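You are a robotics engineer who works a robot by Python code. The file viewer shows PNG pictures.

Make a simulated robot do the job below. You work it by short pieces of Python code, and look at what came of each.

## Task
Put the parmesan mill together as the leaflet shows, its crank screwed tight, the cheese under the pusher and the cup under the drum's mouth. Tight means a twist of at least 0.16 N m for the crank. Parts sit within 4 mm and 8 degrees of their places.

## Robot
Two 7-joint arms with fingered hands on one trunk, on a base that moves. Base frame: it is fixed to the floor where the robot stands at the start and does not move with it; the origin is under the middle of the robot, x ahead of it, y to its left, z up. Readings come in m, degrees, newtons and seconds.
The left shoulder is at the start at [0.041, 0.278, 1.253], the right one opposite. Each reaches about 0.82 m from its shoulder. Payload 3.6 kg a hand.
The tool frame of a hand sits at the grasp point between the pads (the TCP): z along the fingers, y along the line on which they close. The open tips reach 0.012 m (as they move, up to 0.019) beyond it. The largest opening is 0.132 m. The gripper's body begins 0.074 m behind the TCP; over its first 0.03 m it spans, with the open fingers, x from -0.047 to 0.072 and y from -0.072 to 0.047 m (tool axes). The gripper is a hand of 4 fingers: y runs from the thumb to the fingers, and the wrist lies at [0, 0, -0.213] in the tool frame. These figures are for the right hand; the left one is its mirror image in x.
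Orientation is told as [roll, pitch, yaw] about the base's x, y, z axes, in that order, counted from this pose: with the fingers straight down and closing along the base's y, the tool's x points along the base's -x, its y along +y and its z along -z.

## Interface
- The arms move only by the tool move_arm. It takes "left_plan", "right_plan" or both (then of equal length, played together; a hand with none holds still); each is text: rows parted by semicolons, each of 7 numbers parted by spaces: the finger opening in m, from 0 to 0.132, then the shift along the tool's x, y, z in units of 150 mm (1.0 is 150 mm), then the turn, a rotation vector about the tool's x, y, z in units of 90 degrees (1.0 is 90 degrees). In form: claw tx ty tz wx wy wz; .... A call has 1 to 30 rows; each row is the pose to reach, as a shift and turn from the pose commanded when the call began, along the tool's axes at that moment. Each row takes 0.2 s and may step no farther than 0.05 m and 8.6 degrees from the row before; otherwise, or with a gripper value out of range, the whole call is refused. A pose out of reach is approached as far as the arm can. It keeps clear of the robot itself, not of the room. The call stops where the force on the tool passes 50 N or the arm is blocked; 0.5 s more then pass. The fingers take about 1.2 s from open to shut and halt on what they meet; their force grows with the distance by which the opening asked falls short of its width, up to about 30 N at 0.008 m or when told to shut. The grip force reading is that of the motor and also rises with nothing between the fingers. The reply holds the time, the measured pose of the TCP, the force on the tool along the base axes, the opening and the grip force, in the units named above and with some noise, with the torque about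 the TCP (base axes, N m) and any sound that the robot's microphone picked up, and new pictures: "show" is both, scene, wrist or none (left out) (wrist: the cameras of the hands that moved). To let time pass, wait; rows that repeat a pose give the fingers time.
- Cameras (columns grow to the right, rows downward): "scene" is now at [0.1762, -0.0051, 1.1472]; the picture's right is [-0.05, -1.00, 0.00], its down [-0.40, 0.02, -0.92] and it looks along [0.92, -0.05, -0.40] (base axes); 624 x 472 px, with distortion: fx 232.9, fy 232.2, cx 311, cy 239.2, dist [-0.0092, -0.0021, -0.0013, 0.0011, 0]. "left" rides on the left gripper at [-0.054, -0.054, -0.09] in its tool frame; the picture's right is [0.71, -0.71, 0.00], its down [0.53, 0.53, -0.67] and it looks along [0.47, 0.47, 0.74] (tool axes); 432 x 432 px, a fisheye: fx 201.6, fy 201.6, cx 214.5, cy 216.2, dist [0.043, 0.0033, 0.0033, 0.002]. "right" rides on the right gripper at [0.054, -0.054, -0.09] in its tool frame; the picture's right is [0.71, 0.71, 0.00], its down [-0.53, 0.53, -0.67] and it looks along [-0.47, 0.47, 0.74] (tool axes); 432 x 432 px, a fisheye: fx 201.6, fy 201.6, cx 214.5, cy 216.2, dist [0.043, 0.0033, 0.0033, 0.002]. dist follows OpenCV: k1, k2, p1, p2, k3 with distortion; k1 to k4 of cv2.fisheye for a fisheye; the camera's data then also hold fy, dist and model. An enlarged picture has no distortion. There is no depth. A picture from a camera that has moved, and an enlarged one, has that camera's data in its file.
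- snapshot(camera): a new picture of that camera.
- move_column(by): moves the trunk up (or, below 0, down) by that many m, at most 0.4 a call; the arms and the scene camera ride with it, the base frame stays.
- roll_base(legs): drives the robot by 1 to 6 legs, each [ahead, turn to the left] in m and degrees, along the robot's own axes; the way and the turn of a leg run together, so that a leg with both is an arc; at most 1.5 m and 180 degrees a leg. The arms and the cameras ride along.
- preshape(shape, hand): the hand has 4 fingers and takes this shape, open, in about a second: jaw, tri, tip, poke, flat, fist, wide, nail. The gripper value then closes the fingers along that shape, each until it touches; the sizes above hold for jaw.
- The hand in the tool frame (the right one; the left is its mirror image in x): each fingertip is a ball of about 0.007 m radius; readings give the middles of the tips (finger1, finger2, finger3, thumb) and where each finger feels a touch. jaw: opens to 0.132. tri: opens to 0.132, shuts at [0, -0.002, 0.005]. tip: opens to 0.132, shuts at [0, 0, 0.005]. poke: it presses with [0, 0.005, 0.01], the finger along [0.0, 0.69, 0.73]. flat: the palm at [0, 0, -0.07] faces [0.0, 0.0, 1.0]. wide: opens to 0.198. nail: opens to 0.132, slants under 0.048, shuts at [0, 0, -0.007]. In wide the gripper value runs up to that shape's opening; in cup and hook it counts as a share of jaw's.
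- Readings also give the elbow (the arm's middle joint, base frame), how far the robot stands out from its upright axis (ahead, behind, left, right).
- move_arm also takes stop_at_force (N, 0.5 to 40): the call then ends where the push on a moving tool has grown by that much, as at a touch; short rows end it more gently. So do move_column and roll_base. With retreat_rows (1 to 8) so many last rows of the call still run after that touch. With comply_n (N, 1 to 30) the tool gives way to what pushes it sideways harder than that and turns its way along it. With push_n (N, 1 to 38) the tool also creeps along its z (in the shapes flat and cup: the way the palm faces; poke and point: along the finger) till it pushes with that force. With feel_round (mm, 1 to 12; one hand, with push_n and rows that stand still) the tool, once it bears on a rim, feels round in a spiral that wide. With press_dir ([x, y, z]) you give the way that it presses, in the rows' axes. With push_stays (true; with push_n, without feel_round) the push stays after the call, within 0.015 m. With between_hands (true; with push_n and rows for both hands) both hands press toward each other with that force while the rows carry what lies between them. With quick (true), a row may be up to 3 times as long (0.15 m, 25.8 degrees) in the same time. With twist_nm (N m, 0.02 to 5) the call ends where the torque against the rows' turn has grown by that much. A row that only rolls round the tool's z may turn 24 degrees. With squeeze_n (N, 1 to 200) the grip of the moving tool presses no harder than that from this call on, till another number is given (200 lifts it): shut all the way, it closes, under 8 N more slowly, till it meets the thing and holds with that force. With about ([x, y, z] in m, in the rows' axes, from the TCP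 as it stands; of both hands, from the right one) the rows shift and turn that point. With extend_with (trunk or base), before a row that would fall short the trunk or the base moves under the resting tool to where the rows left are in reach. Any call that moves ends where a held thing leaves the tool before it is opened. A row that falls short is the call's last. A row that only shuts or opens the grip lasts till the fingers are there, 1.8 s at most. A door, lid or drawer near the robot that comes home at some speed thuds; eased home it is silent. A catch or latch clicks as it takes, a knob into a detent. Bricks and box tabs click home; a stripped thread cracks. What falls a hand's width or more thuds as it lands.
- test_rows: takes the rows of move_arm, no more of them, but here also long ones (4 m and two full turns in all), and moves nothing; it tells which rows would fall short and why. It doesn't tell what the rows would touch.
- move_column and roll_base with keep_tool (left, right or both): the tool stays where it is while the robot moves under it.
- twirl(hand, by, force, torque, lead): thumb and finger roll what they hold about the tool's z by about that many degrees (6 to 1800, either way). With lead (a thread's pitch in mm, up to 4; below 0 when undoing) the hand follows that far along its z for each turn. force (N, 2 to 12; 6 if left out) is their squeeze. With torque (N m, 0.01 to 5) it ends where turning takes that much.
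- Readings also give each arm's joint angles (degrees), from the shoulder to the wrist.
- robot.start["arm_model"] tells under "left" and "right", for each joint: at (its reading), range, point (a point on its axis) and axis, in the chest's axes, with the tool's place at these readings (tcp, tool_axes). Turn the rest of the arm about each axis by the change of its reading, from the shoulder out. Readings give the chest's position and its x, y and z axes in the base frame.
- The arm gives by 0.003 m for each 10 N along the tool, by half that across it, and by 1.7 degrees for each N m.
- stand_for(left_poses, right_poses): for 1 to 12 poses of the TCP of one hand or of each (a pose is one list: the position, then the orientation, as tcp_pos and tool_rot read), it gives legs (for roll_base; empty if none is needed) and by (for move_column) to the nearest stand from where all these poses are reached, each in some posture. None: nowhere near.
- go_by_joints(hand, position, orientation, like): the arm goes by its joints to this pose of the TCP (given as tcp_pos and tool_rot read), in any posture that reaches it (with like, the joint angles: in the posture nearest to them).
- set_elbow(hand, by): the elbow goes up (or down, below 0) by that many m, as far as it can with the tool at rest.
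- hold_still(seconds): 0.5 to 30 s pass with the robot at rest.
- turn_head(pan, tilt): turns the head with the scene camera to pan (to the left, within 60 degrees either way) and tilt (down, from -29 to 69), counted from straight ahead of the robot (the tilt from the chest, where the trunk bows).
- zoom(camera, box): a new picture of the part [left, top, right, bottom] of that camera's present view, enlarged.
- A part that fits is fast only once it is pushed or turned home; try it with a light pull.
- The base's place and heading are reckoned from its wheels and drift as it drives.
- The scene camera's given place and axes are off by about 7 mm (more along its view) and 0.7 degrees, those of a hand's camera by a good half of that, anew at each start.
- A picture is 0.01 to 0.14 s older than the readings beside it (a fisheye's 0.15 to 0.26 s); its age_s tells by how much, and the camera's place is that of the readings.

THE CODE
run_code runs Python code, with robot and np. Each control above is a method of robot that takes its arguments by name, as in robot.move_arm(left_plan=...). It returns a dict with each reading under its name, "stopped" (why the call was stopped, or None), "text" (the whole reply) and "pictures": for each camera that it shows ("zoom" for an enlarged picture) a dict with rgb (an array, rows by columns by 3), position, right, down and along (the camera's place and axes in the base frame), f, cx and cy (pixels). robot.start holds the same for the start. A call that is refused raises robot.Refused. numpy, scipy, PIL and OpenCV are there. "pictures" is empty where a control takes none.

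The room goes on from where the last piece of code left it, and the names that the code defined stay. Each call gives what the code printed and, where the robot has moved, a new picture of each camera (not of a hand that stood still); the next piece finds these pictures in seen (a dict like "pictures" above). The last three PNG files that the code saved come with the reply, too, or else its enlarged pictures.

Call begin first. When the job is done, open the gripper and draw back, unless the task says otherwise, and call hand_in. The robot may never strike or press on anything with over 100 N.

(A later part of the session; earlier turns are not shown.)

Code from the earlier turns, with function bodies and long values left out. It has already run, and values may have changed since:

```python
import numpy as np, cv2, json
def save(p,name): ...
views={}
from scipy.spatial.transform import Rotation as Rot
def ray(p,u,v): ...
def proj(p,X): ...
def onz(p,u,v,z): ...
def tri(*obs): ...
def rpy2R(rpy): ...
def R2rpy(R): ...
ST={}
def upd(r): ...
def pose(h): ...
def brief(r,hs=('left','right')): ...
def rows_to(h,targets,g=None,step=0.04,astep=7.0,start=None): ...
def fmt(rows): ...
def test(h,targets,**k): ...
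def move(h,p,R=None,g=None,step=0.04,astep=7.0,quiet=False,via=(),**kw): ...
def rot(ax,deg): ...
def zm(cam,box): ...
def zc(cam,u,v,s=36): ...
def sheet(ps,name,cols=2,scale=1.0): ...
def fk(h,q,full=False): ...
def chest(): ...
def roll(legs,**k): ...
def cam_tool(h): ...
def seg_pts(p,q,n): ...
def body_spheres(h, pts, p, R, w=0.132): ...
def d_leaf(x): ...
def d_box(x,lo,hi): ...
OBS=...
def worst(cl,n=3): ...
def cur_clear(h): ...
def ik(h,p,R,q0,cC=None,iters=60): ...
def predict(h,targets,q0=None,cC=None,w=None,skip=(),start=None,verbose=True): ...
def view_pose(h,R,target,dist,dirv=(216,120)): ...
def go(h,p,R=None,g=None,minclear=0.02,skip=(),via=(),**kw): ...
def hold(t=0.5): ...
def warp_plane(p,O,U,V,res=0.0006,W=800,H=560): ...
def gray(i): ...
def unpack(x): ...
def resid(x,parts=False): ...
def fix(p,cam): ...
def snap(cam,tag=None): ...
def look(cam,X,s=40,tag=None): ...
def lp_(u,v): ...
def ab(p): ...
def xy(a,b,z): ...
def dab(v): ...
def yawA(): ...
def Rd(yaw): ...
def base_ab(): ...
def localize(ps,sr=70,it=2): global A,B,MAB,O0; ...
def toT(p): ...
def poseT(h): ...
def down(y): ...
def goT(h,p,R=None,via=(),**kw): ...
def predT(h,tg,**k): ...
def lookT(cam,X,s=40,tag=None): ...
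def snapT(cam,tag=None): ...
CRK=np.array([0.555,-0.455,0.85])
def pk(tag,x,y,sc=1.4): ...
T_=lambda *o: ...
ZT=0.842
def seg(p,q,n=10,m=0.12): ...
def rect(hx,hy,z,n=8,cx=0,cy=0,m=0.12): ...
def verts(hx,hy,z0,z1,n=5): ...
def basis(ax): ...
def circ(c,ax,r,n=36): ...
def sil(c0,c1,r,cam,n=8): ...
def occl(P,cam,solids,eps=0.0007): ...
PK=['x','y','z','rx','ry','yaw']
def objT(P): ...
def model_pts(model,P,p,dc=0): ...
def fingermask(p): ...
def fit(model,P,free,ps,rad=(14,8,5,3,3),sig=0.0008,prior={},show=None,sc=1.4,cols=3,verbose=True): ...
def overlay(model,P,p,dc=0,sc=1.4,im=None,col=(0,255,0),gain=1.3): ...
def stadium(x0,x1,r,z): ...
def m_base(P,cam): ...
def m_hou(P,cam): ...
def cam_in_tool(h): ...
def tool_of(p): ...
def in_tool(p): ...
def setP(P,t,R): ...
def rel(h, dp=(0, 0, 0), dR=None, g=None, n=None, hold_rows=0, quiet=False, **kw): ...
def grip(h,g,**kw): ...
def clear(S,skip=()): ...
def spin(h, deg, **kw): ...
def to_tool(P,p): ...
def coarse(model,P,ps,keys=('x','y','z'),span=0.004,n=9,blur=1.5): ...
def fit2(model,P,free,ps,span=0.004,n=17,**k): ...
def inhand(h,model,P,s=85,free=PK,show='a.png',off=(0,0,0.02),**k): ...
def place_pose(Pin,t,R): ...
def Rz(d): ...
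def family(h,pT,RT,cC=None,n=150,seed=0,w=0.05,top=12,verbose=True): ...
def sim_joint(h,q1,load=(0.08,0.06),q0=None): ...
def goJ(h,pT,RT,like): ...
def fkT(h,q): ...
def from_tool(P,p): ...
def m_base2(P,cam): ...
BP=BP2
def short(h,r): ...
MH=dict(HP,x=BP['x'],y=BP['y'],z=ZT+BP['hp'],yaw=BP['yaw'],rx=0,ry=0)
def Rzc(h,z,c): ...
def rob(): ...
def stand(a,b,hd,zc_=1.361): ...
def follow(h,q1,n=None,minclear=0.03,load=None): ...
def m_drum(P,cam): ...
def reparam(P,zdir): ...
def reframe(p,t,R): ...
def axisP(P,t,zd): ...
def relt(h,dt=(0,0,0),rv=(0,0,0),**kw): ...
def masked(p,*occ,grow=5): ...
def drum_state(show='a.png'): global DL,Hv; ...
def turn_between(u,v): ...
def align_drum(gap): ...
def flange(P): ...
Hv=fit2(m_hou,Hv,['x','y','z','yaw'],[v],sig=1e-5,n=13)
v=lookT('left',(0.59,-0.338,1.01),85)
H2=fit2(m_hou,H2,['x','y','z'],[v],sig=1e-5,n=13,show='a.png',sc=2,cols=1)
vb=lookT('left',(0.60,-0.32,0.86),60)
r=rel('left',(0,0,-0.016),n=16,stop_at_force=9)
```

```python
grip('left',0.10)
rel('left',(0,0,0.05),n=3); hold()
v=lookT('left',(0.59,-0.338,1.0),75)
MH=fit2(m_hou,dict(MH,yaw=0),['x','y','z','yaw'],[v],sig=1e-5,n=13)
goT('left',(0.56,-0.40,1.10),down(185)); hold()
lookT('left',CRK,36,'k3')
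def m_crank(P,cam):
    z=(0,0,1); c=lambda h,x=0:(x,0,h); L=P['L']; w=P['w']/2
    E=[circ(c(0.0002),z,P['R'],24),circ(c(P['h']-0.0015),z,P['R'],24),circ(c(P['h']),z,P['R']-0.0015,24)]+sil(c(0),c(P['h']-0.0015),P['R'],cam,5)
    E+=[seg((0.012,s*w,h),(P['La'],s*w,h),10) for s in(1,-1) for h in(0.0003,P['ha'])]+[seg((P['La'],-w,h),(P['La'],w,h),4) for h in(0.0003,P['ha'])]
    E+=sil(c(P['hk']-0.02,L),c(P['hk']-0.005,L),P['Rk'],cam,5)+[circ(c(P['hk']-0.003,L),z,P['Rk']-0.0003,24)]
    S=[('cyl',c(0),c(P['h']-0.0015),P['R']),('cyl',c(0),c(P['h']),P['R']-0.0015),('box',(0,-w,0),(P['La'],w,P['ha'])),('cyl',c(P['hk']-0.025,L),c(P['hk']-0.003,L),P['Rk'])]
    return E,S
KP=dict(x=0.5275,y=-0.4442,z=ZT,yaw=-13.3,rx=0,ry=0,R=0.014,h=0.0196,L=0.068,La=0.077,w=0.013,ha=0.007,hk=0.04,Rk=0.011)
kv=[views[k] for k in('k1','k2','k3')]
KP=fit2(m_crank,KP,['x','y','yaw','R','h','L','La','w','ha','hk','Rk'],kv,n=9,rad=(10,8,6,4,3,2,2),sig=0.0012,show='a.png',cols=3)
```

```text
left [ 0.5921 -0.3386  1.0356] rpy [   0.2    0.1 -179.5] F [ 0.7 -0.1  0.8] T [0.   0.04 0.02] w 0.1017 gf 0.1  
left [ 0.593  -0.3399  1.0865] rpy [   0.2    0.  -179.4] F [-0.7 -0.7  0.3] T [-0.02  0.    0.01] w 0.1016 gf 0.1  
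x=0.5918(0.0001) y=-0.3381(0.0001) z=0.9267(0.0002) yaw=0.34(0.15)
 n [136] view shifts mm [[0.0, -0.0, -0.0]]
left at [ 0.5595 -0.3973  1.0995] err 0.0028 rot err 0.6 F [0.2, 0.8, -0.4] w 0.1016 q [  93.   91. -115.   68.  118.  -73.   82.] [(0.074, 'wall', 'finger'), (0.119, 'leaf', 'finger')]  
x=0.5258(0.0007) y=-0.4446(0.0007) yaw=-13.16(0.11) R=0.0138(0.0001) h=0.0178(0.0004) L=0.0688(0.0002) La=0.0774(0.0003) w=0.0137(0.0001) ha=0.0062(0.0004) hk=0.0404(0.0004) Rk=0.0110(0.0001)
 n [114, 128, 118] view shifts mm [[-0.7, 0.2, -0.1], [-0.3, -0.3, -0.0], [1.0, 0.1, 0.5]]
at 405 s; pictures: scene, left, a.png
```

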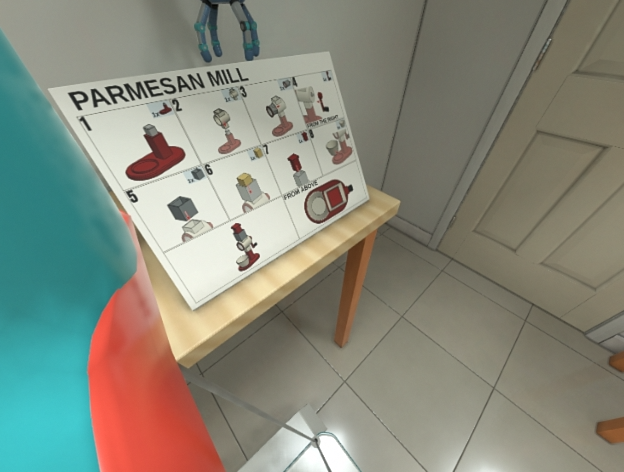

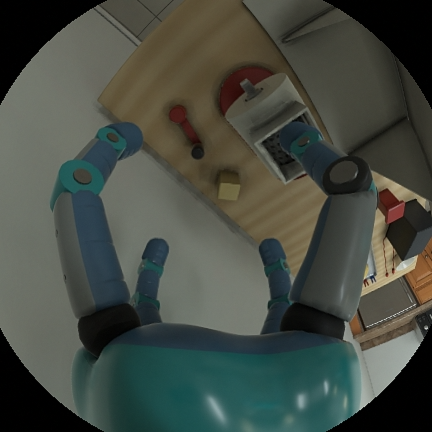

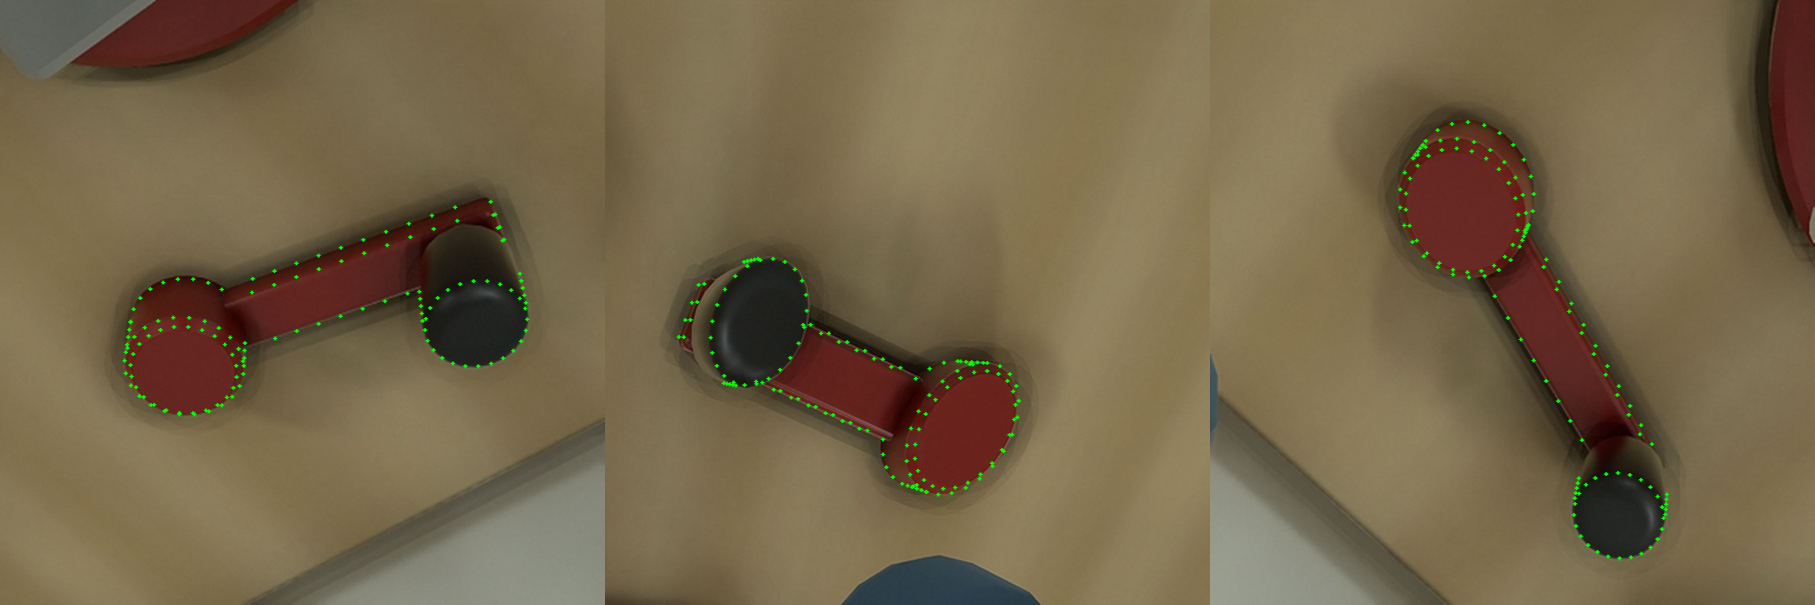

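```python
def base_clear(a,b,hd):
    t=np.radians(hd); f=np.array([np.cos(t),np.sin(t)]); l=np.array([-f[1],f[0]]); o=np.array([a,b]); out=[]
    for P in [(0.40,-0.05),(0.40,-0.095),(0.445,-0.05),(0.40,-0.44),(0.40,-0.485),(-0.03,0.82),(1.6,-0.04),(1.24,0.84)]:
        d=np.array(P)-o; out.append(np.hypot(max(0,abs(d@f)-0.25),max(0,abs(d@l)-0.23)))
    C=[o+sx*0.25*f+sy*0.23*l for sx in(1,-1) for sy in(1,-1)]
    out+= [min(c[1] for c in C)+0.53,min(c[0] for c in C)+0.46]
    return round(min(out),3)
def circle_info(h,pT,RT,a,b,hd,zc_):
    s=np.array([a,b,zc_])+Rz(hd)@[0.038,0.278 if h=='left' else -0.278,0.015]; w=np.array(pT)-0.213*RT[:,2]; d=np.linalg.norm(w-s)
    if d>0.6: return d,None
    x=(d*d+0.313**2-0.289**2)/(2*d); r=np.sqrt(0.313**2-x*x); u=(w-s)/d; c=s+u*x
    return d,c[1]-r*np.sqrt(1-u[1]**2)
RC=Rzc('right',(1,0,0),(0,0,1))
for zc_ in (1.22,1.29):
  for hd in (-50,-60,-70,-80):
    for a,b in [(0.05,-0.05),(0.08,-0.10),(0.10,-0.14),(0.12,-0.08),(0.13,-0.15)]:
        bc=base_clear(a,b,hd)
        if bc<0.025: continue
        d1,e1=circle_info('right',(0.53,-0.338,0.989),RC,a,b,hd,zc_); d0,e0=circle_info('right',(0.475,-0.338,0.989),RC,a,b,hd,zc_); d2,_=circle_info('left',(0.592,-0.338,1.03),down(0),a,b,hd,zc_)
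        print(zc_,hd,a,b,'base',bc,'right d %.3f worst elbow b %s'%(d1,None if e0 is None else round(e0,3)),'left d %.3f'%d2)
```

```text
1.22 -50 0.1 -0.14 base 0.029 right d 0.474 worst elbow b -0.554 left d 0.431
1.22 -60 0.05 -0.05 base 0.051 right d 0.559 worst elbow b -0.437 left d 0.485
1.22 -60 0.08 -0.1 base 0.05 right d 0.525 worst elbow b -0.488 left d 0.427
1.22 -60 0.1 -0.14 base 0.052 right d 0.504 worst elbow b -0.521 left d 0.383
1.22 -60 0.13 -0.15 base 0.031 right d 0.477 worst elbow b -0.54 left d 0.357
1.22 -70 0.05 -0.05 base 0.084 right d 0.592 worst elbow b -0.385 left d 0.439
1.22 -70 0.08 -0.1 base 0.072 right d 0.554 worst elbow b -0.446 left d 0.381
1.22 -70 0.1 -0.14 base 0.067 right d 0.531 worst elbow b -0.484 left d 0.337
1.22 -70 0.12 -0.08 base 0.028 right d 0.524 worst elbow b -0.454 left d 0.374
1.22 -70 0.13 -0.15 base 0.043 right d 0.503 worst elbow b -0.506 left d 0.311
1.22 -80 0.05 -0.05 base 0.107 right d 0.622 worst elbow b -0.324 left d 0.397
1.22 -80 0.08 -0.1 base 0.086 right d 0.581 worst elbow b -0.398 left d 0.340
1.22 -80 0.1 -0.14 base 0.073 right d 0.555 worst elbow b -0.443 left d 0.297
1.22 -80 0.12 -0.08 base 0.043 right d 0.553 worst elbow b -0.409 left d 0.330
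1.22 -80 0.13 -0.15 base 0.045 right d 0.527 worst elbow b -0.467 left d 0.269
1.29 -50 0.1 -0.14 base 0.029 right d 0.514 worst elbow b -0.529 left d 0.435
1.29 -60 0.05 -0.05 base 0.051 right d 0.593 worst elbow b -0.403 left d 0.489
1.29 -60 0.08 -0.1 base 0.05 right d 0.561 worst elbow b -0.46 left d 0.431
1.29 -60 0.1 -0.14 base 0.052 right d 0.541 worst elbow b -0.495 left d 0.388
1.29 -60 0.13 -0.15 base 0.031 right d 0.517 worst elbow b -0.515 left d 0.362
1.29 -70 0.05 -0.05 base 0.084 right d 0.625 worst elbow b -0.34 left d 0.443
1.29 -70 0.08 -0.1 base 0.072 right d 0.589 worst elbow b -0.413 left d 0.386
1.29 -70 0.1 -0.14 base 0.067 right d 0.566 worst elbow b -0.455 left d 0.343
1.29 -70 0.12 -0.08 base 0.028 right d 0.561 worst elbow b -0.426 left d 0.379
1.29 -70 0.13 -0.15 base 0.043 right d 0.541 worst elbow b -0.479 left d 0.317
1.29 -80 0.05 -0.05 base 0.107 right d 0.653 worst elbow b None left d 0.402
1.29 -80 0.08 -0.1 base 0.086 right d 0.614 worst elbow b -0.359 left d 0.346
1.29 -80 0.1 -0.14 base 0.073 right d 0.589 worst elbow b -0.41 left d 0.304
1.29 -80 0.12 -0.08 base 0.043 right d 0.587 worst elbow b -0.377 left d 0.336
1.29 -80 0.13 -0.15 base 0.045 right d 0.563 worst elbow b -0.439 left d 0.276
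at 405 s; pictures: none, as the robot has not moved
```

```python
OBS['mill']=([0.53,-0.375,0.83],[0.64,-0.302,1.04])
o,fx,fy=rob()
goT('left',o+0.38*fx+0.30*fy+[0,0,1.24],down(100),via=[((0.57,-0.38,1.22),down(160))],minclear=0.01)
print(ab(ST['left_elbow']),poseT('right')[0],ab(ST['right_elbow']))
r=upd(robot.move_column(by=0.05)); print(r['stopped'],ST['chest position'],poseT('left')[0],poseT('right')[0])
upd(robot.turn_head(pan=-45,tilt=45))
r=roll([[0,-175]])
```

```text
left at [ 0.6038 -0.0493  1.2428] err 0.0041 rot err 0.6 F [0.9, -0.9, 0.3] w 0.1016 q [ 118.   82. -100.  115.  118.  -86.   64.] [(0.163, 'leaf', 'finger'), (0.203, 'wall', 'elbow')]  
[ 0.7957 -0.2658  1.4642] [0.6414 0.5201 1.2076] [0.7768 0.7681 1.3568]
None [0.7405, 0.6734, 1.3336] [ 0.6001 -0.0478  1.291 ] [0.6406 0.5194 1.2556]
t=419.5 stopped=None
  stops so far: 1
base (0.991, 0.357, 4.6)
at 420 s; pictures: scene, right, left
```

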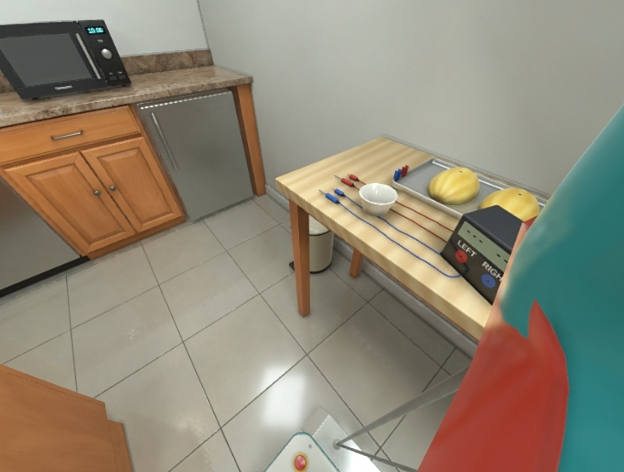

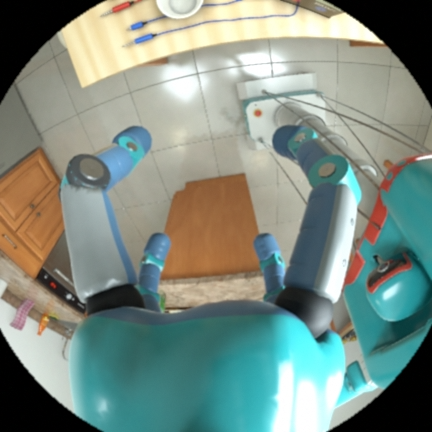

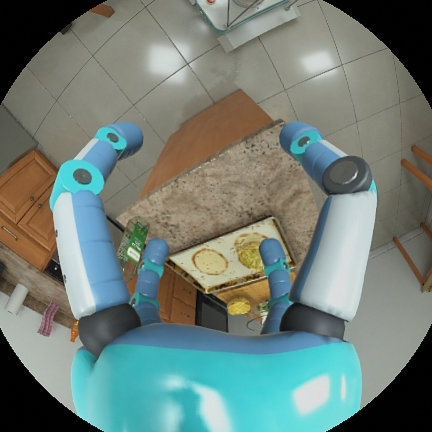

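```python
r=roll([[0,4.0],[-0.57,0]]); 
upd(robot.turn_head(pan=-50,tilt=45)); hold()
localize([look('scene',xy(0.67,-0.13,0.97),110)])
print(base_clear(*base_ab()),cur_clear('right'),poseT('right')[0],R2rpy(poseT('right')[1]),ST['right_joint angles'])
```

```text
t=423.6 stopped=None
  stops so far: 1
base (0.425, 0.273, 8.8)
localize n 75 shift mm [-11.7   0.6] deg -1.07 res 0.15
localize n 55 shift mm [ 0.  -0.1] deg -0.01 res 0.10
base (0.428, 0.263, 9.8)
0.074 [(0.216, 'leaf', 'elbow'), (0.259, 'wall', 'elbow'), (0.309, 'mill', 'elbow')] [0.8292 0.0564 1.2559] [-0.1     0.     40.5703] [75.0, 71.7, -47.0, 121.6, -74.0, 104.6, 128.0]
at 425 s; pictures: scene, right, left, 600_zoom.png
```

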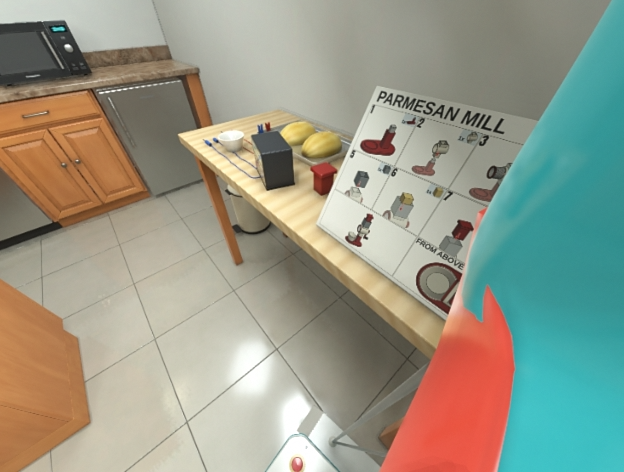

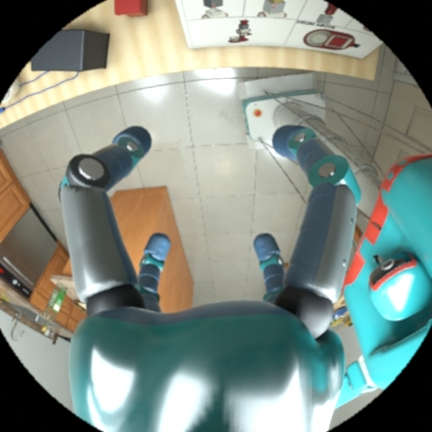

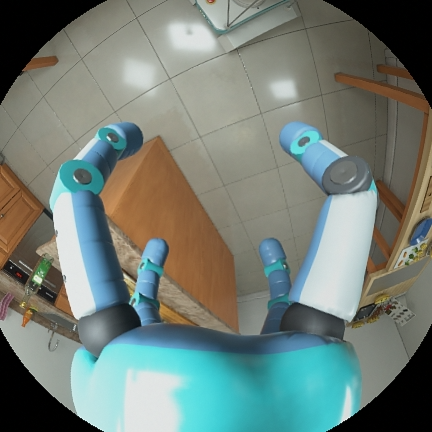

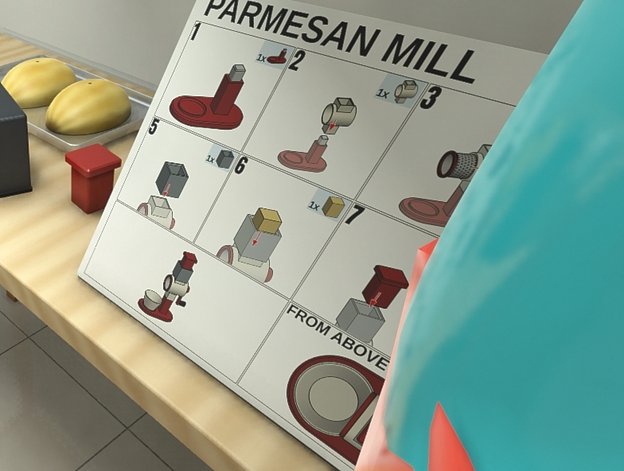

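```python
OBS['mill']=([0.547,-0.374,0.92],[0.64,-0.302,1.04]); OBS['stud']=([0.53,-0.345,0.98],[0.56,-0.33,0.996])
Rk=down(-58.2)
predT('right',[((0.66,-0.30,1.25),down(-20)),((0.52,-0.44,1.18),Rk),((0.526,-0.4446,0.86),Rk)],w=0.06)
goT('right',(0.52,-0.435,1.17),Rk,g=0.06,via=[((0.68,-0.28,1.25),down(-20))]); print(ab(ST['right_elbow']))
goT('right',(0.524,-0.4446,1.02),Rk,step=0.025,minclear=0.012); print(ab(ST['right_elbow']))
```

```text
right pred err 0.0770 q [  29.   90. -139.   76.   56.   27.   23.] elbow [ 0.591 -0.311  1.321] [(0.004, 'table', 'finger'), (0.023, 'mill', 'wrist'), (0.038, 'wall', 'fore')]
right at [ 0.6684 -0.2942  1.2458] err 0.2181 rot err 35.2 F [-0.1, 0.1, 0.2] w 0.0588 q [ 96. 147. -91. 121. -74.  97. 116.] [(0.136, 'leaf', 'finger'), (0.186, 'wall', 'cam')]  {'right hand out of reach, approached as far as the arm can': 'row 11 (row 11: joint 2 at its end (1 is at the shoulder); short by 0.022 m and 3.0 degrees)'}
[ 0.3849 -0.2815  1.4209]
right at [ 0.6708 -0.2949  1.242 ] err 0.3054 rot err 34.8 F [0.3, -0.5, -0.4] w 0.0588 q [ 96. 147. -92. 121. -75.  97. 116.] [(0.134, 'leaf', 'finger'), (0.186, 'wall', 'cam')]  {'right hand out of reach, approached as far as the arm can': 'row 1 (row 1: joint 2 at its end (1 is at the shoulder); short by 0.021 m and 2.0 degrees)'}
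[ 0.3849 -0.2815  1.4209]
at 429 s; pictures: scene, right
```

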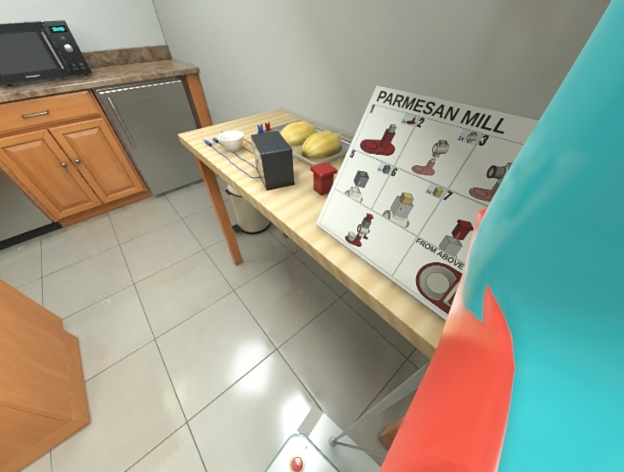

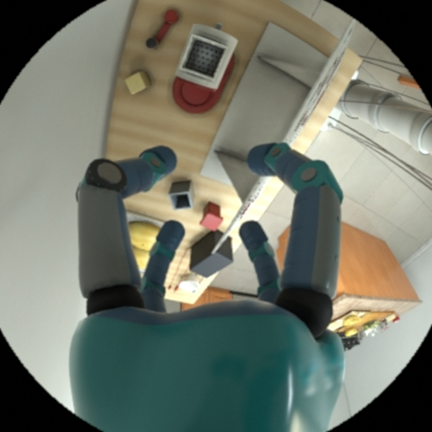

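```python
def go(h,p,R=None,g=None,minclear=0.02,skip=(),via=(),maxerr=0.01,**kw):
    q,e,wc=predict(h,list(via)+[(np.asarray(p,float),R)],skip=skip,verbose=False,w=max(g or 0,ST[h+'_gripper_width']))
    assert wc[0][0]>=minclear,('predicted clearance',wc)
    if e>maxerr:
        rows=rows_to(h,list(via)+[(p,R)]); t=robot.test_rows(**{h+'_plan':fmt(rows)})['text']
        assert 'every row is in reach' in t,t
    kw.setdefault('quiet',True)
    r=move(h,p,R,g=g,via=via,**kw)
    pp,RR=pose(h)
    extra={k:v for k,v in r.items() if k not in robot.start and 'allow a turn' not in k and k!='stops so far' and not k.endswith('_touch') and 'mean force' not in k}
    print(h,'at',ab(pp),'err %.4f'%np.linalg.norm(pp-p), 'rot err %.1f'%(np.degrees(Rot.from_matrix(RR.T@R).magnitude()) if R is not None else 0),'F',dab(r[h+'_contact_force']).round(1),'w',r[h+'_gripper_width'],'q',np.round(r[h+'_joint angles']),'elbow',ab(r[h+'_elbow']).round(2),cur_clear(h)[:2],r['stopped'] or '',extra or '')
    assert np.linalg.norm(pp-p)<0.015 or kw.get('stop_at_force'),'fell short'
    return r
for st in [(0.231,0.229,9.8),(0.2,0.225,0),(0.13,0.21,-10)]:
    print(st,base_clear(*st))
    for z in (1.17,0.86):
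        family('right',(0.526,-0.4446,z),Rk,cC=stand(*st,1.3),top=3,n=60)
```

```text
(0.231, 0.229, 9.8) 0.074
margin 32 [116.  55. 115.  90.  56.  67.  48.] elbow [ 0.552 -0.173  1.479] [(0.038, 'wall', 'fore'), (0.127, 'mill', 'finger')]
margin 30 [ 97.  49. 106.  91.  75.  85.  39.] elbow [ 0.592 -0.163  1.4  ] [(0.038, 'wall', 'fore'), (0.127, 'mill', 'finger')]
margin 28 [131.  61. 119.  90.  39.  57.  58.] elbow [ 0.507 -0.191  1.521] [(0.038, 'wall', 'fore'), (0.127, 'mill', 'finger')]
margin 53 [-13.  89. -37.  74. 108. -43. -50.] elbow [ 0.343 -0.355  1.279] [(0.004, 'table', 'finger'), (0.024, 'mill', 'wrist')]
margin 49 [ -6.  92. -50.  74. 115. -39. -52.] elbow [ 0.358 -0.354  1.29 ] [(0.004, 'table', 'finger'), (0.024, 'mill', 'wrist')]
margin 47 [  4.  94. -64.  75. -59.  35. 125.] elbow [ 0.372 -0.351  1.299] [(0.004, 'table', 'finger'), (0.024, 'mill', 'wrist')]
(0.2, 0.225, 0) 0.045
margin 32 [  94.  110. -105.   82.  -72.   83.  135.] elbow [ 0.253 -0.352  1.408] [(0.038, 'wall', 'fore'), (0.127, 'mill', 'finger')]
margin 32 [ 81. 110. -91.  82. 109. -83. -45.] elbow [ 0.253 -0.353  1.407] [(0.038, 'wall', 'fore'), (0.127, 'mill', 'finger')]
margin 31 [ 57. 110. -67.  82. 110. -84. -45.] elbow [ 0.252 -0.353  1.405] [(0.038, 'wall', 'fore'), (0.127, 'mill', 'finger')]
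margin 58 [ 31.  81. -72.  64. 106. -49. -49.] elbow [ 0.32  -0.352  1.254] [(0.004, 'table', 'finger'), (0.024, 'mill', 'wrist')]
margin 53 [ 14.  74. -38.  63.  87. -62. -47.] elbow [ 0.29 -0.35  1.21] [(0.004, 'table', 'finger'), (0.024, 'mill', 'wrist')]
margin 42 [  47.   82. -101.   64.  122.  -41.  -54.] elbow [ 0.348 -0.346  1.279] [(0.004, 'table', 'finger'), (0.024, 'mill', 'wrist')]
(0.13, 0.21, -10) 0.061
margin 30 [  92.   77. -100.   57.  113.  -85.  -47.] elbow [ 0.256 -0.341  1.398] [(0.038, 'wall', 'fore'), (0.127, 'mill', 'finger')]
margin 29 [ 90.  77. -97.  57. -69.  86. 133.] elbow [ 0.255 -0.342  1.393] [(0.038, 'wall', 'fore'), (0.127, 'mill', 'finger')]
margin 26 [ 85.  77. -86.  56. 105. -89. -46.] elbow [ 0.254 -0.347  1.38 ] [(0.038, 'wall', 'fore'), (0.127, 'mill', 'finger')]
margin 14 [ 58.  30. 101.  16. 112.  70.  97.] elbow [ 0.337 -0.255  1.183] [(0.004, 'table', 'finger'), (0.024, 'mill', 'wrist')]
margin 14 [ 55.  30.  78.  16. -45. -73. -81.] elbow [ 0.333 -0.256  1.179] [(0.004, 'table', 'finger'), (0.024, 'mill', 'wrist')]
margin 14 [  59.   45. -109.   16.  135.  -61.  -68.] elbow [ 0.327 -0.274  1.196] [(0.004, 'table', 'finger'), (0.024, 'mill', 'wrist')]
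at 429 s; pictures: none, as the robot has not moved
```

```python
r=roll([[-0.23,0],[0,-9.3]])
upd(robot.turn_head(pan=-40,tilt=40)); hold()
localize([look('scene',xy(0.67,-0.13,0.97),100)]); print(base_clear(*base_ab()),poseT('right')[0])
r=upd(robot.move_column(by=-0.03)); print(r['stopped'],ST['chest position'],poseT('right')[0],poseT('left')[0])
goT('right',(0.52,-0.435,1.17),Rk)
goT('right',(0.524,-0.4446,1.02),Rk,step=0.025,minclear=0.012)
goT('right',(0.5258,-0.4446,0.93),Rk,step=0.02,minclear=0.012); hold()
v=lookT('right',(0.545,-0.449,0.86),60)
Kv=fit2(m_crank,KP,['x','y','z','yaw'],[v],sig=1e-5,show='a.png',sc=2,cols=1); print(tool_of(v)[0],R2rpy(tool_of(v)[1]))
```

```text
t=432.3 stopped=None
  stops so far: 1
base (0.203, 0.227, -0.0)
localize n 90 shift mm [ 0.3 -1.4] deg -0.02 res 0.09
localize n 90 shift mm [-0.  0.] deg -0.00 res 0.11
base (0.204, 0.228, -0.1)
0.048 [ 0.349  -0.3619  1.242 ]
None [0.0388, 0.3058, 1.3044] [ 0.3504 -0.3609  1.2122] [0.5871 0.5282 1.2625]
right at [ 0.5185 -0.4365  1.1686] err 0.0026 rot err 0.2 F [-0.7  0.   0.9] w 0.0588 q [ 82. 113. -94.  86. -71.  82. 136.] elbow [ 0.24 -0.35  1.41] [(0.046, 'wall', 'fore'), (0.122, 'mill', 'finger')]  
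right at [ 0.5259 -0.4425  1.0212] err 0.0030 rot err 0.1 F [-0.1  0.4 -0.7] w 0.0588 q [  67.  102. -103.   82.  -66.   57.  133.] elbow [ 0.29 -0.35  1.39] [(0.036, 'mill', 'knuckle'), (0.04, 'wall', 'fore')]  
right at [ 0.5252 -0.446   0.9271] err 0.0033 rot err 0.2 F [ 0.8  0.2 -0.2] w 0.0588 q [  61.   91. -111.   74.  -57.   44.  127.] elbow [ 0.34 -0.35  1.34] [(0.025, 'mill', 'wrist'), (0.037, 'wall', 'wrist')]  
x=0.5295(0.0003) y=-0.4457(0.0001) z=0.8407(0.0005) yaw=-13.30(0.14)
 n [126] view shifts mm [[0.0, 0.0, -0.0]]
[ 0.5279 -0.4454  0.9286] [  0.0983   0.2229 -58.2486]
at 441 s; pictures: scene, right, left, a.png
```

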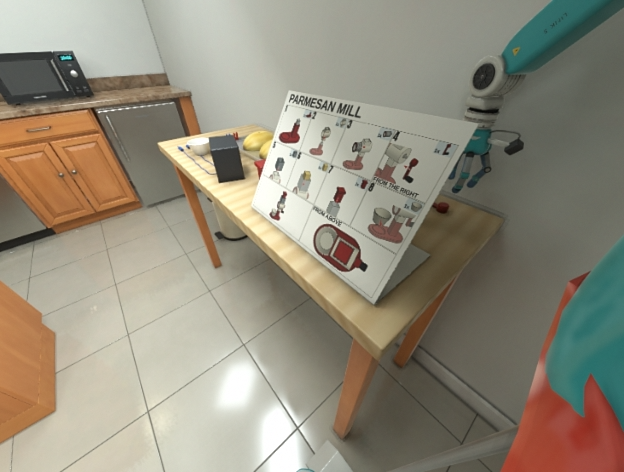

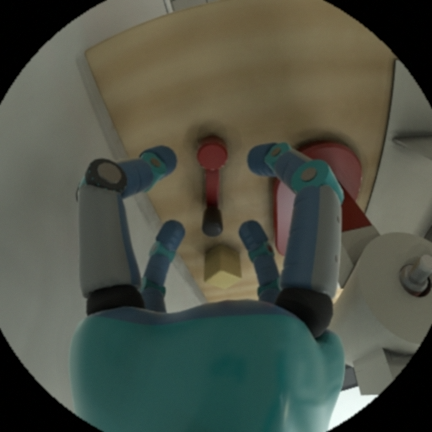

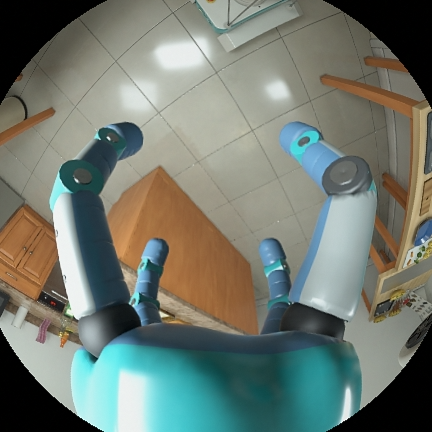

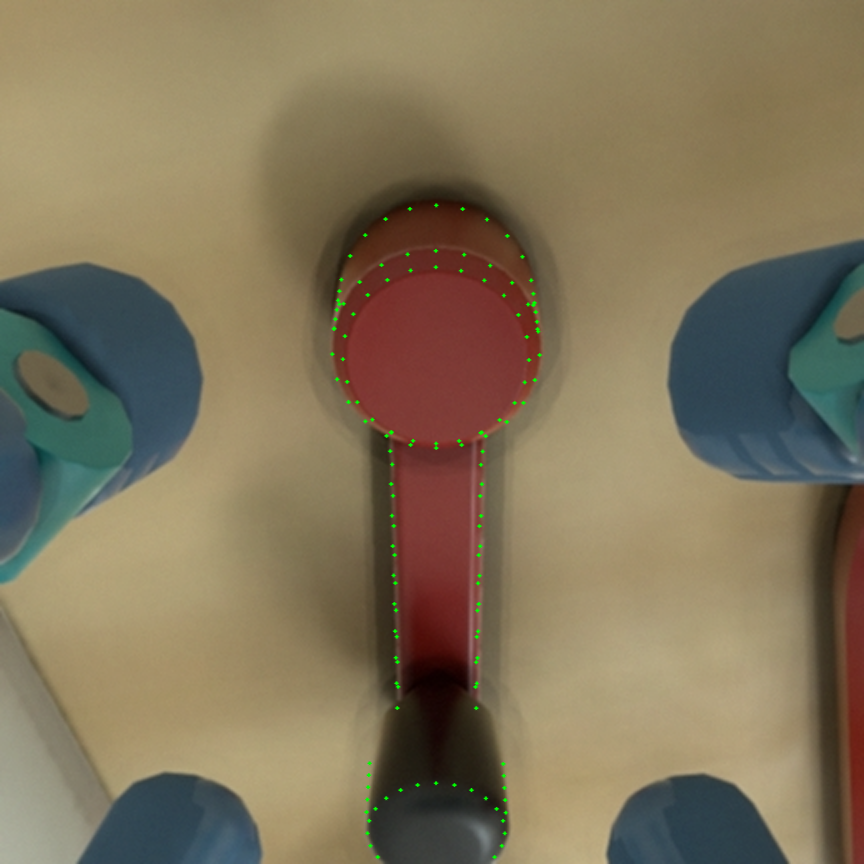

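```python
def m_crank(P,cam):
    z=(0,0,1); c=lambda h,x=0:(x,0,h); L=P['L']; w=P['w']/2; ch=P['ch']
    E=[circ(c(0.0002),z,P['R'],24),circ(c(P['h']-ch),z,P['R'],24),circ(c(P['h']),z,P['R']-ch,24)]+sil(c(0),c(P['h']-ch),P['R'],cam,5)
    E+=[seg((0.012,s*w,h),(P['La'],s*w,h),10) for s in(1,-1) for h in(0.0003,P['ha'])]+[seg((P['La'],-w,h),(P['La'],w,h),4) for h in(0.0003,P['ha'])]
    E+=sil(c(P['hk']-0.018,L),c(P['hk']-0.005,L),P['Rk'],cam,5)+[circ(c(P['hk']-0.003,L),z,P['Rk']-0.0003,24)]
    S=[('cyl',c(0),c(P['h']-ch),P['R']),('cyl',c(0),c(P['h']),P['R']-ch),('box',(0,-w,0),(P['La'],w,P['ha'])),('cyl',c(P['hk']-0.025,L),c(P['hk']-0.003,L),P['Rk'])]
    return E,S
KP.update(ch=0.002,h=0.0195); Kv.update(ch=0.002,h=0.0195)
d=objT(Kv)[0]-tool_of(v)[0]
rel('right',(d[0],d[1],-0.05),g=0.044,n=5); hold()
v2=lookT('right',(0.54,-0.448,0.86),60)
Kv=fit2(m_crank,dict(Kv,z=ZT),['x','y','z','yaw','h','ch','R','hk'],[v,v2],sig=0.001,n=9,show='a.png',sc=1.5,cols=2)
K2=fit2(m_crank,Kv,['x','y','z'],[v2],sig=1e-5,n=9); d=objT(K2)[0]-tool_of(v2)[0]; print(d)
assert np.linalg.norm(d[:2])<0.004
r=rel('right',(d[0],d[1],d[2]+0.0168),n=6,stop_at_force=3)
```

```text
right [ 0.5276 -0.4467  0.8792] rpy [ -0.4   0.1 -57.8] F [-0.5  0.3  0. ] T [-0.   -0.01 -0.04] w 0.0443 gf 0.1  
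x=0.5275(0.0010) y=-0.4452(0.0007) z=0.8422(0.0015) yaw=-13.49(0.09) h=0.0198(0.0004) ch=0.0020(0.0001) R=0.0135(0.0001) hk=0.0406(0.0010)
 n [128, 105] view shifts mm [[-0.2, -0.1, -0.4], [0.2, 0.1, 0.4]]
x=0.5274(0.0003) y=-0.4453(0.0001) z=0.8416(0.0005)
 n [104] view shifts mm [[0.0, -0.0, 0.0]]
[-0.002   0.001  -0.0381]
right [ 0.5244 -0.4451  0.8578] rpy [ -0.4   0.  -57.8] F [-0.   0.4  0.3] T [ 0.01 -0.    0.03] w 0.0446 gf 0.0
at 444 s; pictures: scene, right, a.png
```

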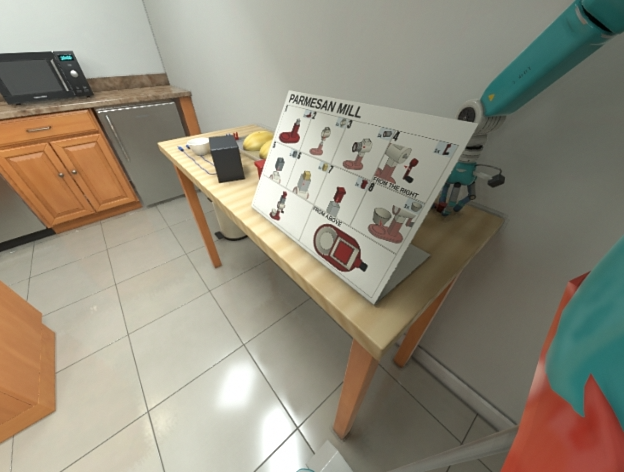

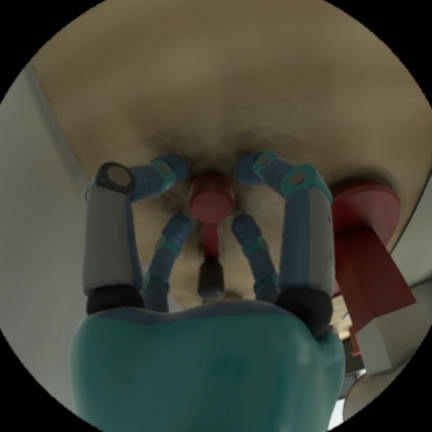

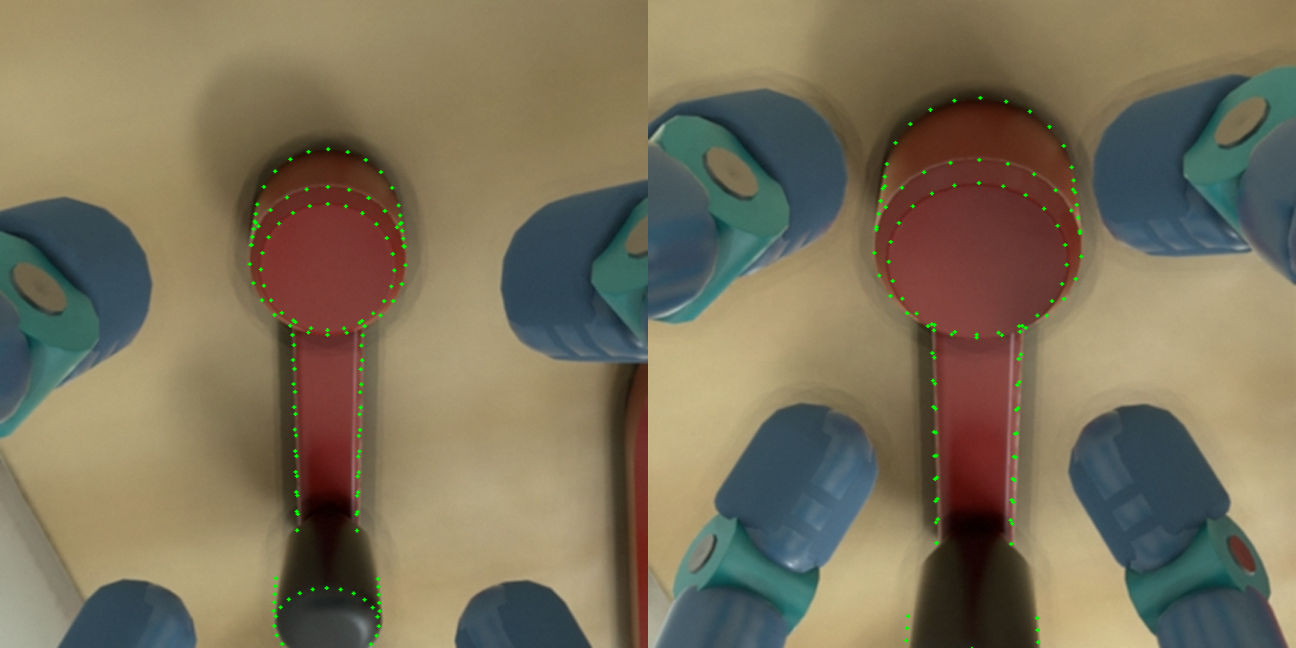

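```python
hold(); v=lookT('right',(0.535,-0.447,0.855),60)
K2=fit2(m_crank,K2,['x','y','z'],[v],sig=1e-5,n=9); d=objT(K2)[0]-tool_of(v)[0]; print(d)
rel('right',(d[0],d[1],d[2]+0.0168),n=1,hold_rows=1)
r=grip('right',0.012,squeeze_n=24); r=hold(1); short('right',r); print(r.get('right_touch'))
r=rel('right',(-0.003,0,0.03),n=5,hold_rows=3); print(r.get('right_touch'))
KI,vh=inhand('right',m_crank,dict(to_tool(K2,v),x=0,y=0,z=0.0168),s=65,off=(-0.015,0.015,0.005),n=9)
```

```text
x=0.5268(0.0002) y=-0.4456(0.0001) z=0.8438(0.0003)
 n [100] view shifts mm [[0.0, 0.0, 0.0]]
[-0.0006  0.0002 -0.0147]
right [ 0.5242 -0.4461  0.8606] rpy [ -0.4   0.  -57.8] F [ 0.5 -0.   0.5] T [ 0.    0.   -0.01] w 0.0446 gf 0.1  
right [ 0.5243 -0.4463  0.8607] rpy [ -0.4   0.  -57.8] F [-0.  -0.1  0. ] T [-0.01  0.04 -0.02] w 0.0257 gf 24.0  
right [ 0.5244 -0.4463  0.8606] rpy [ -0.4   0.  -57.8] F [0.3 0.1 0. ] T [-0.01  0.02  0.02] w 0.0263 gf 23.9  
[[0.0133, -0.0017, 0.0043], [0.0, 0.0142, 0.0045], [-0.0143, 0.001, 0.0037], [0.0, -0.0132, 0.0024]]
right [ 0.5218 -0.4444  0.8891] rpy [ -0.4   0.  -57.8] F [ 0.2  0.2 -0.4] T [-0.    0.04 -0.02] w 0.0262 gf 24.2  
[[0.0132, -0.0014, 0.0042], [-0.0001, 0.0137, 0.0036], [-0.0136, 0.0008, 0.0041], [0.0009, -0.0126, 0.003]]
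x=0.0003(0.0004) y=-0.0003(0.0004) z=0.0172(0.0006) rx=-180.49(0.42) ry=-1.49(0.46) yaw=135.33(0.15)
 n [69] view shifts mm [[-0.0, 0.0, 0.0]]
at 449 s; pictures: scene, right, a.png
```

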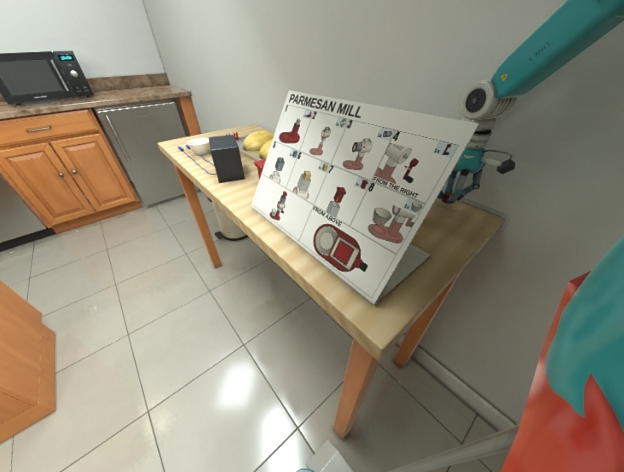

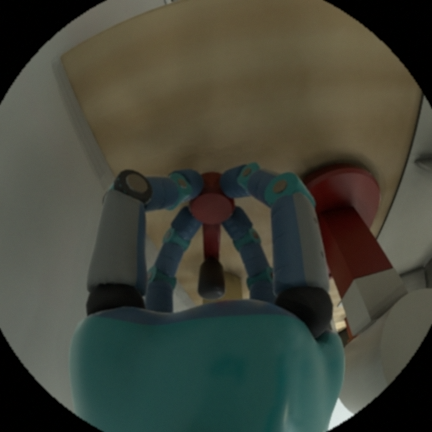

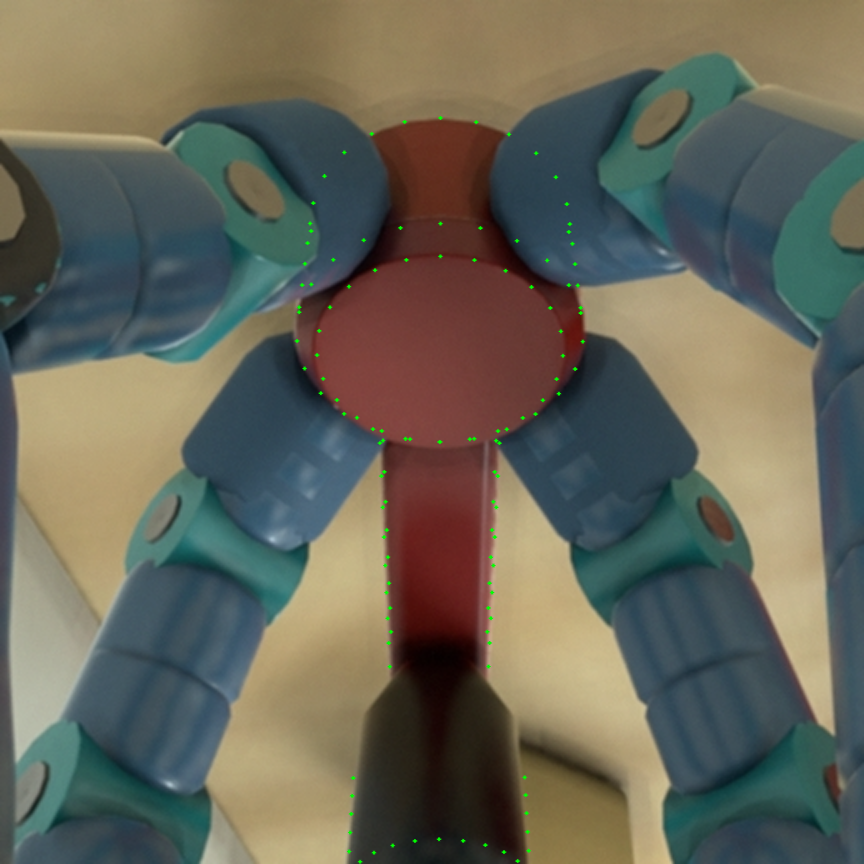

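```python
goT('right',(0.515,-0.445,1.02),Rk,step=0.025,minclear=0.012)
goT('right',(0.50,-0.42,1.18),Rk,step=0.03)
o,fx,fy=rob()
goT('right',o+0.40*fx-0.30*fy+[0,0,1.22],down(-10),via=[((0.52,-0.33,1.22),down(-40))])
r=roll([[-0.2,0]])
o,fx,fy=rob()
Rs=Rzc('right',-0.5*fx+0.85*fy,[0,0,-1])
ps=o+0.37*fx+0.0*fy+[0,0,1.17]
predT('right',[(ps,Rs)]); print(poseT('left')[0]-o)
```

```text
right at [ 0.5154 -0.4459  1.022 ] err 0.0022 rot err 0.1 F [-0.  -0.4 -0.8] w 0.0262 q [  70.  104. -106.   84.  -66.   56.  133.] elbow [ 0.28 -0.35  1.38] [(0.038, 'wall', 'wrist'), (0.043, 'mill', 'knuckle')]  
right at [ 0.4998 -0.4207  1.1808] err 0.0011 rot err 0.2 F [ 0.  -0.4  0. ] w 0.0266 q [ 80. 117. -89.  93. -72.  84. 139.] elbow [ 0.22 -0.34  1.42] [(0.062, 'wall', 'fore'), (0.136, 'mill', 'finger')]  
right at [ 0.6016 -0.0724  1.2204] err 0.0025 rot err 0.5 F [ 0.3 -0.5  0.5] w 0.0266 q [ 98.  80. -81. 115. -70.  88. 155.] elbow [ 0.41 -0.29  1.43] [(0.155, 'leaf', 'finger'), (0.176, 'wall', 'elbow')]  
t=457.3 stopped=None
  right_touch: [[0.0135, -0.0009, 0.0042], [0.0004, 0.0139, 0.0045], [-0.0143, 0.0001, 0.004], [0.0002, -0.0129, 0.0025]]
  stops so far: 1
base (0.006, 0.23, 0.2)
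right pred err 0.0000 q [ 52.  35. -54.  88. -29.  66.  48.] elbow [ 0.296 -0.171  1.168] [(0.104, 'leaf', 'fore'), (0.161, 'wall', 'elbow'), (0.213, 'gus', 'fore')]
[0.3863 0.2992 1.2606]
at 457 s; pictures: scene, right, left
```

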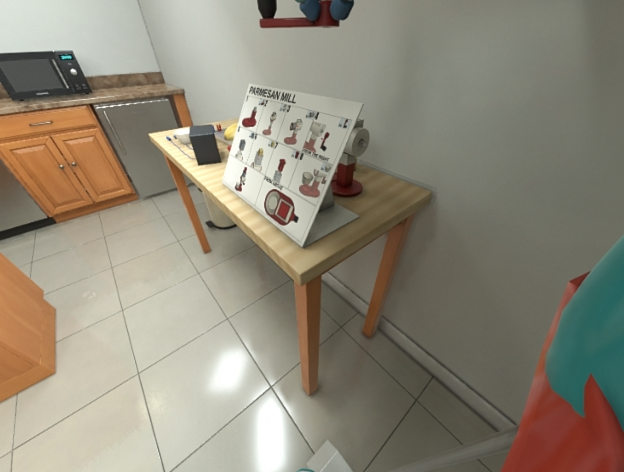

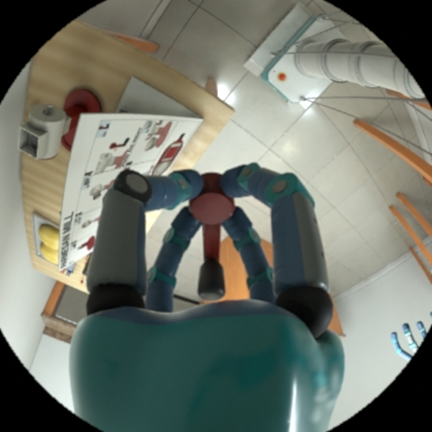

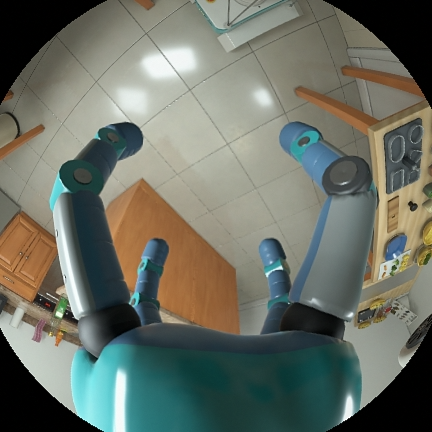

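```python
upd(robot.turn_head(pan=0,tilt=12))
goT('right',ps,Rs,astep=6); hold()
vr=lookT('right',poseT('right')[0]+Rs@[-0.015,0.015,0.005],65); tr,Rr_=tool_of(vr)
vs=lookT('scene',tr+Rr_@[-0.02,0.02,0.01],62); vs['mask']=True
KI.update(ha=0.007)
KI=fit2(m_crank,KI,PK+['ha','h','hk','La','L'],[in_tool(vr),reframe(vs,tr,Rr_)],sig=0.001,n=9,rad=(10,8,6,4,3,2,2),show='a.png',sc=1.5,cols=2)
save(lookT('scene',tr+Rr_@[0,0,0.017],30),'b.png')
```

```text
right at [0.3747 0.2298 1.1696] err 0.0020 rot err 0.3 F [ 0.3  0.6 -0.2] w 0.0267 q [ 51.  35. -53.  89. -31.  66.  49.] elbow [ 0.29 -0.17  1.16] [(0.106, 'leaf', 'fore'), (0.214, 'gus', 'fore')]  
x=0.0006(0.0007) y=0.0004(0.0008) z=0.0180(0.0007) rx=-179.66(0.25) ry=1.93(0.19) yaw=135.35(0.13) ha=0.0068(0.0002) h=0.0228(0.0003) hk=0.0421(0.0003) La=0.0746(0.0005) L=0.0695(0.0004)
 n [80, 65] view shifts mm [[0.1, 0.4, -0.4], [-0.0, -0.4, 0.4]]
at 465 s; pictures: scene, right, a.png, b.png
```

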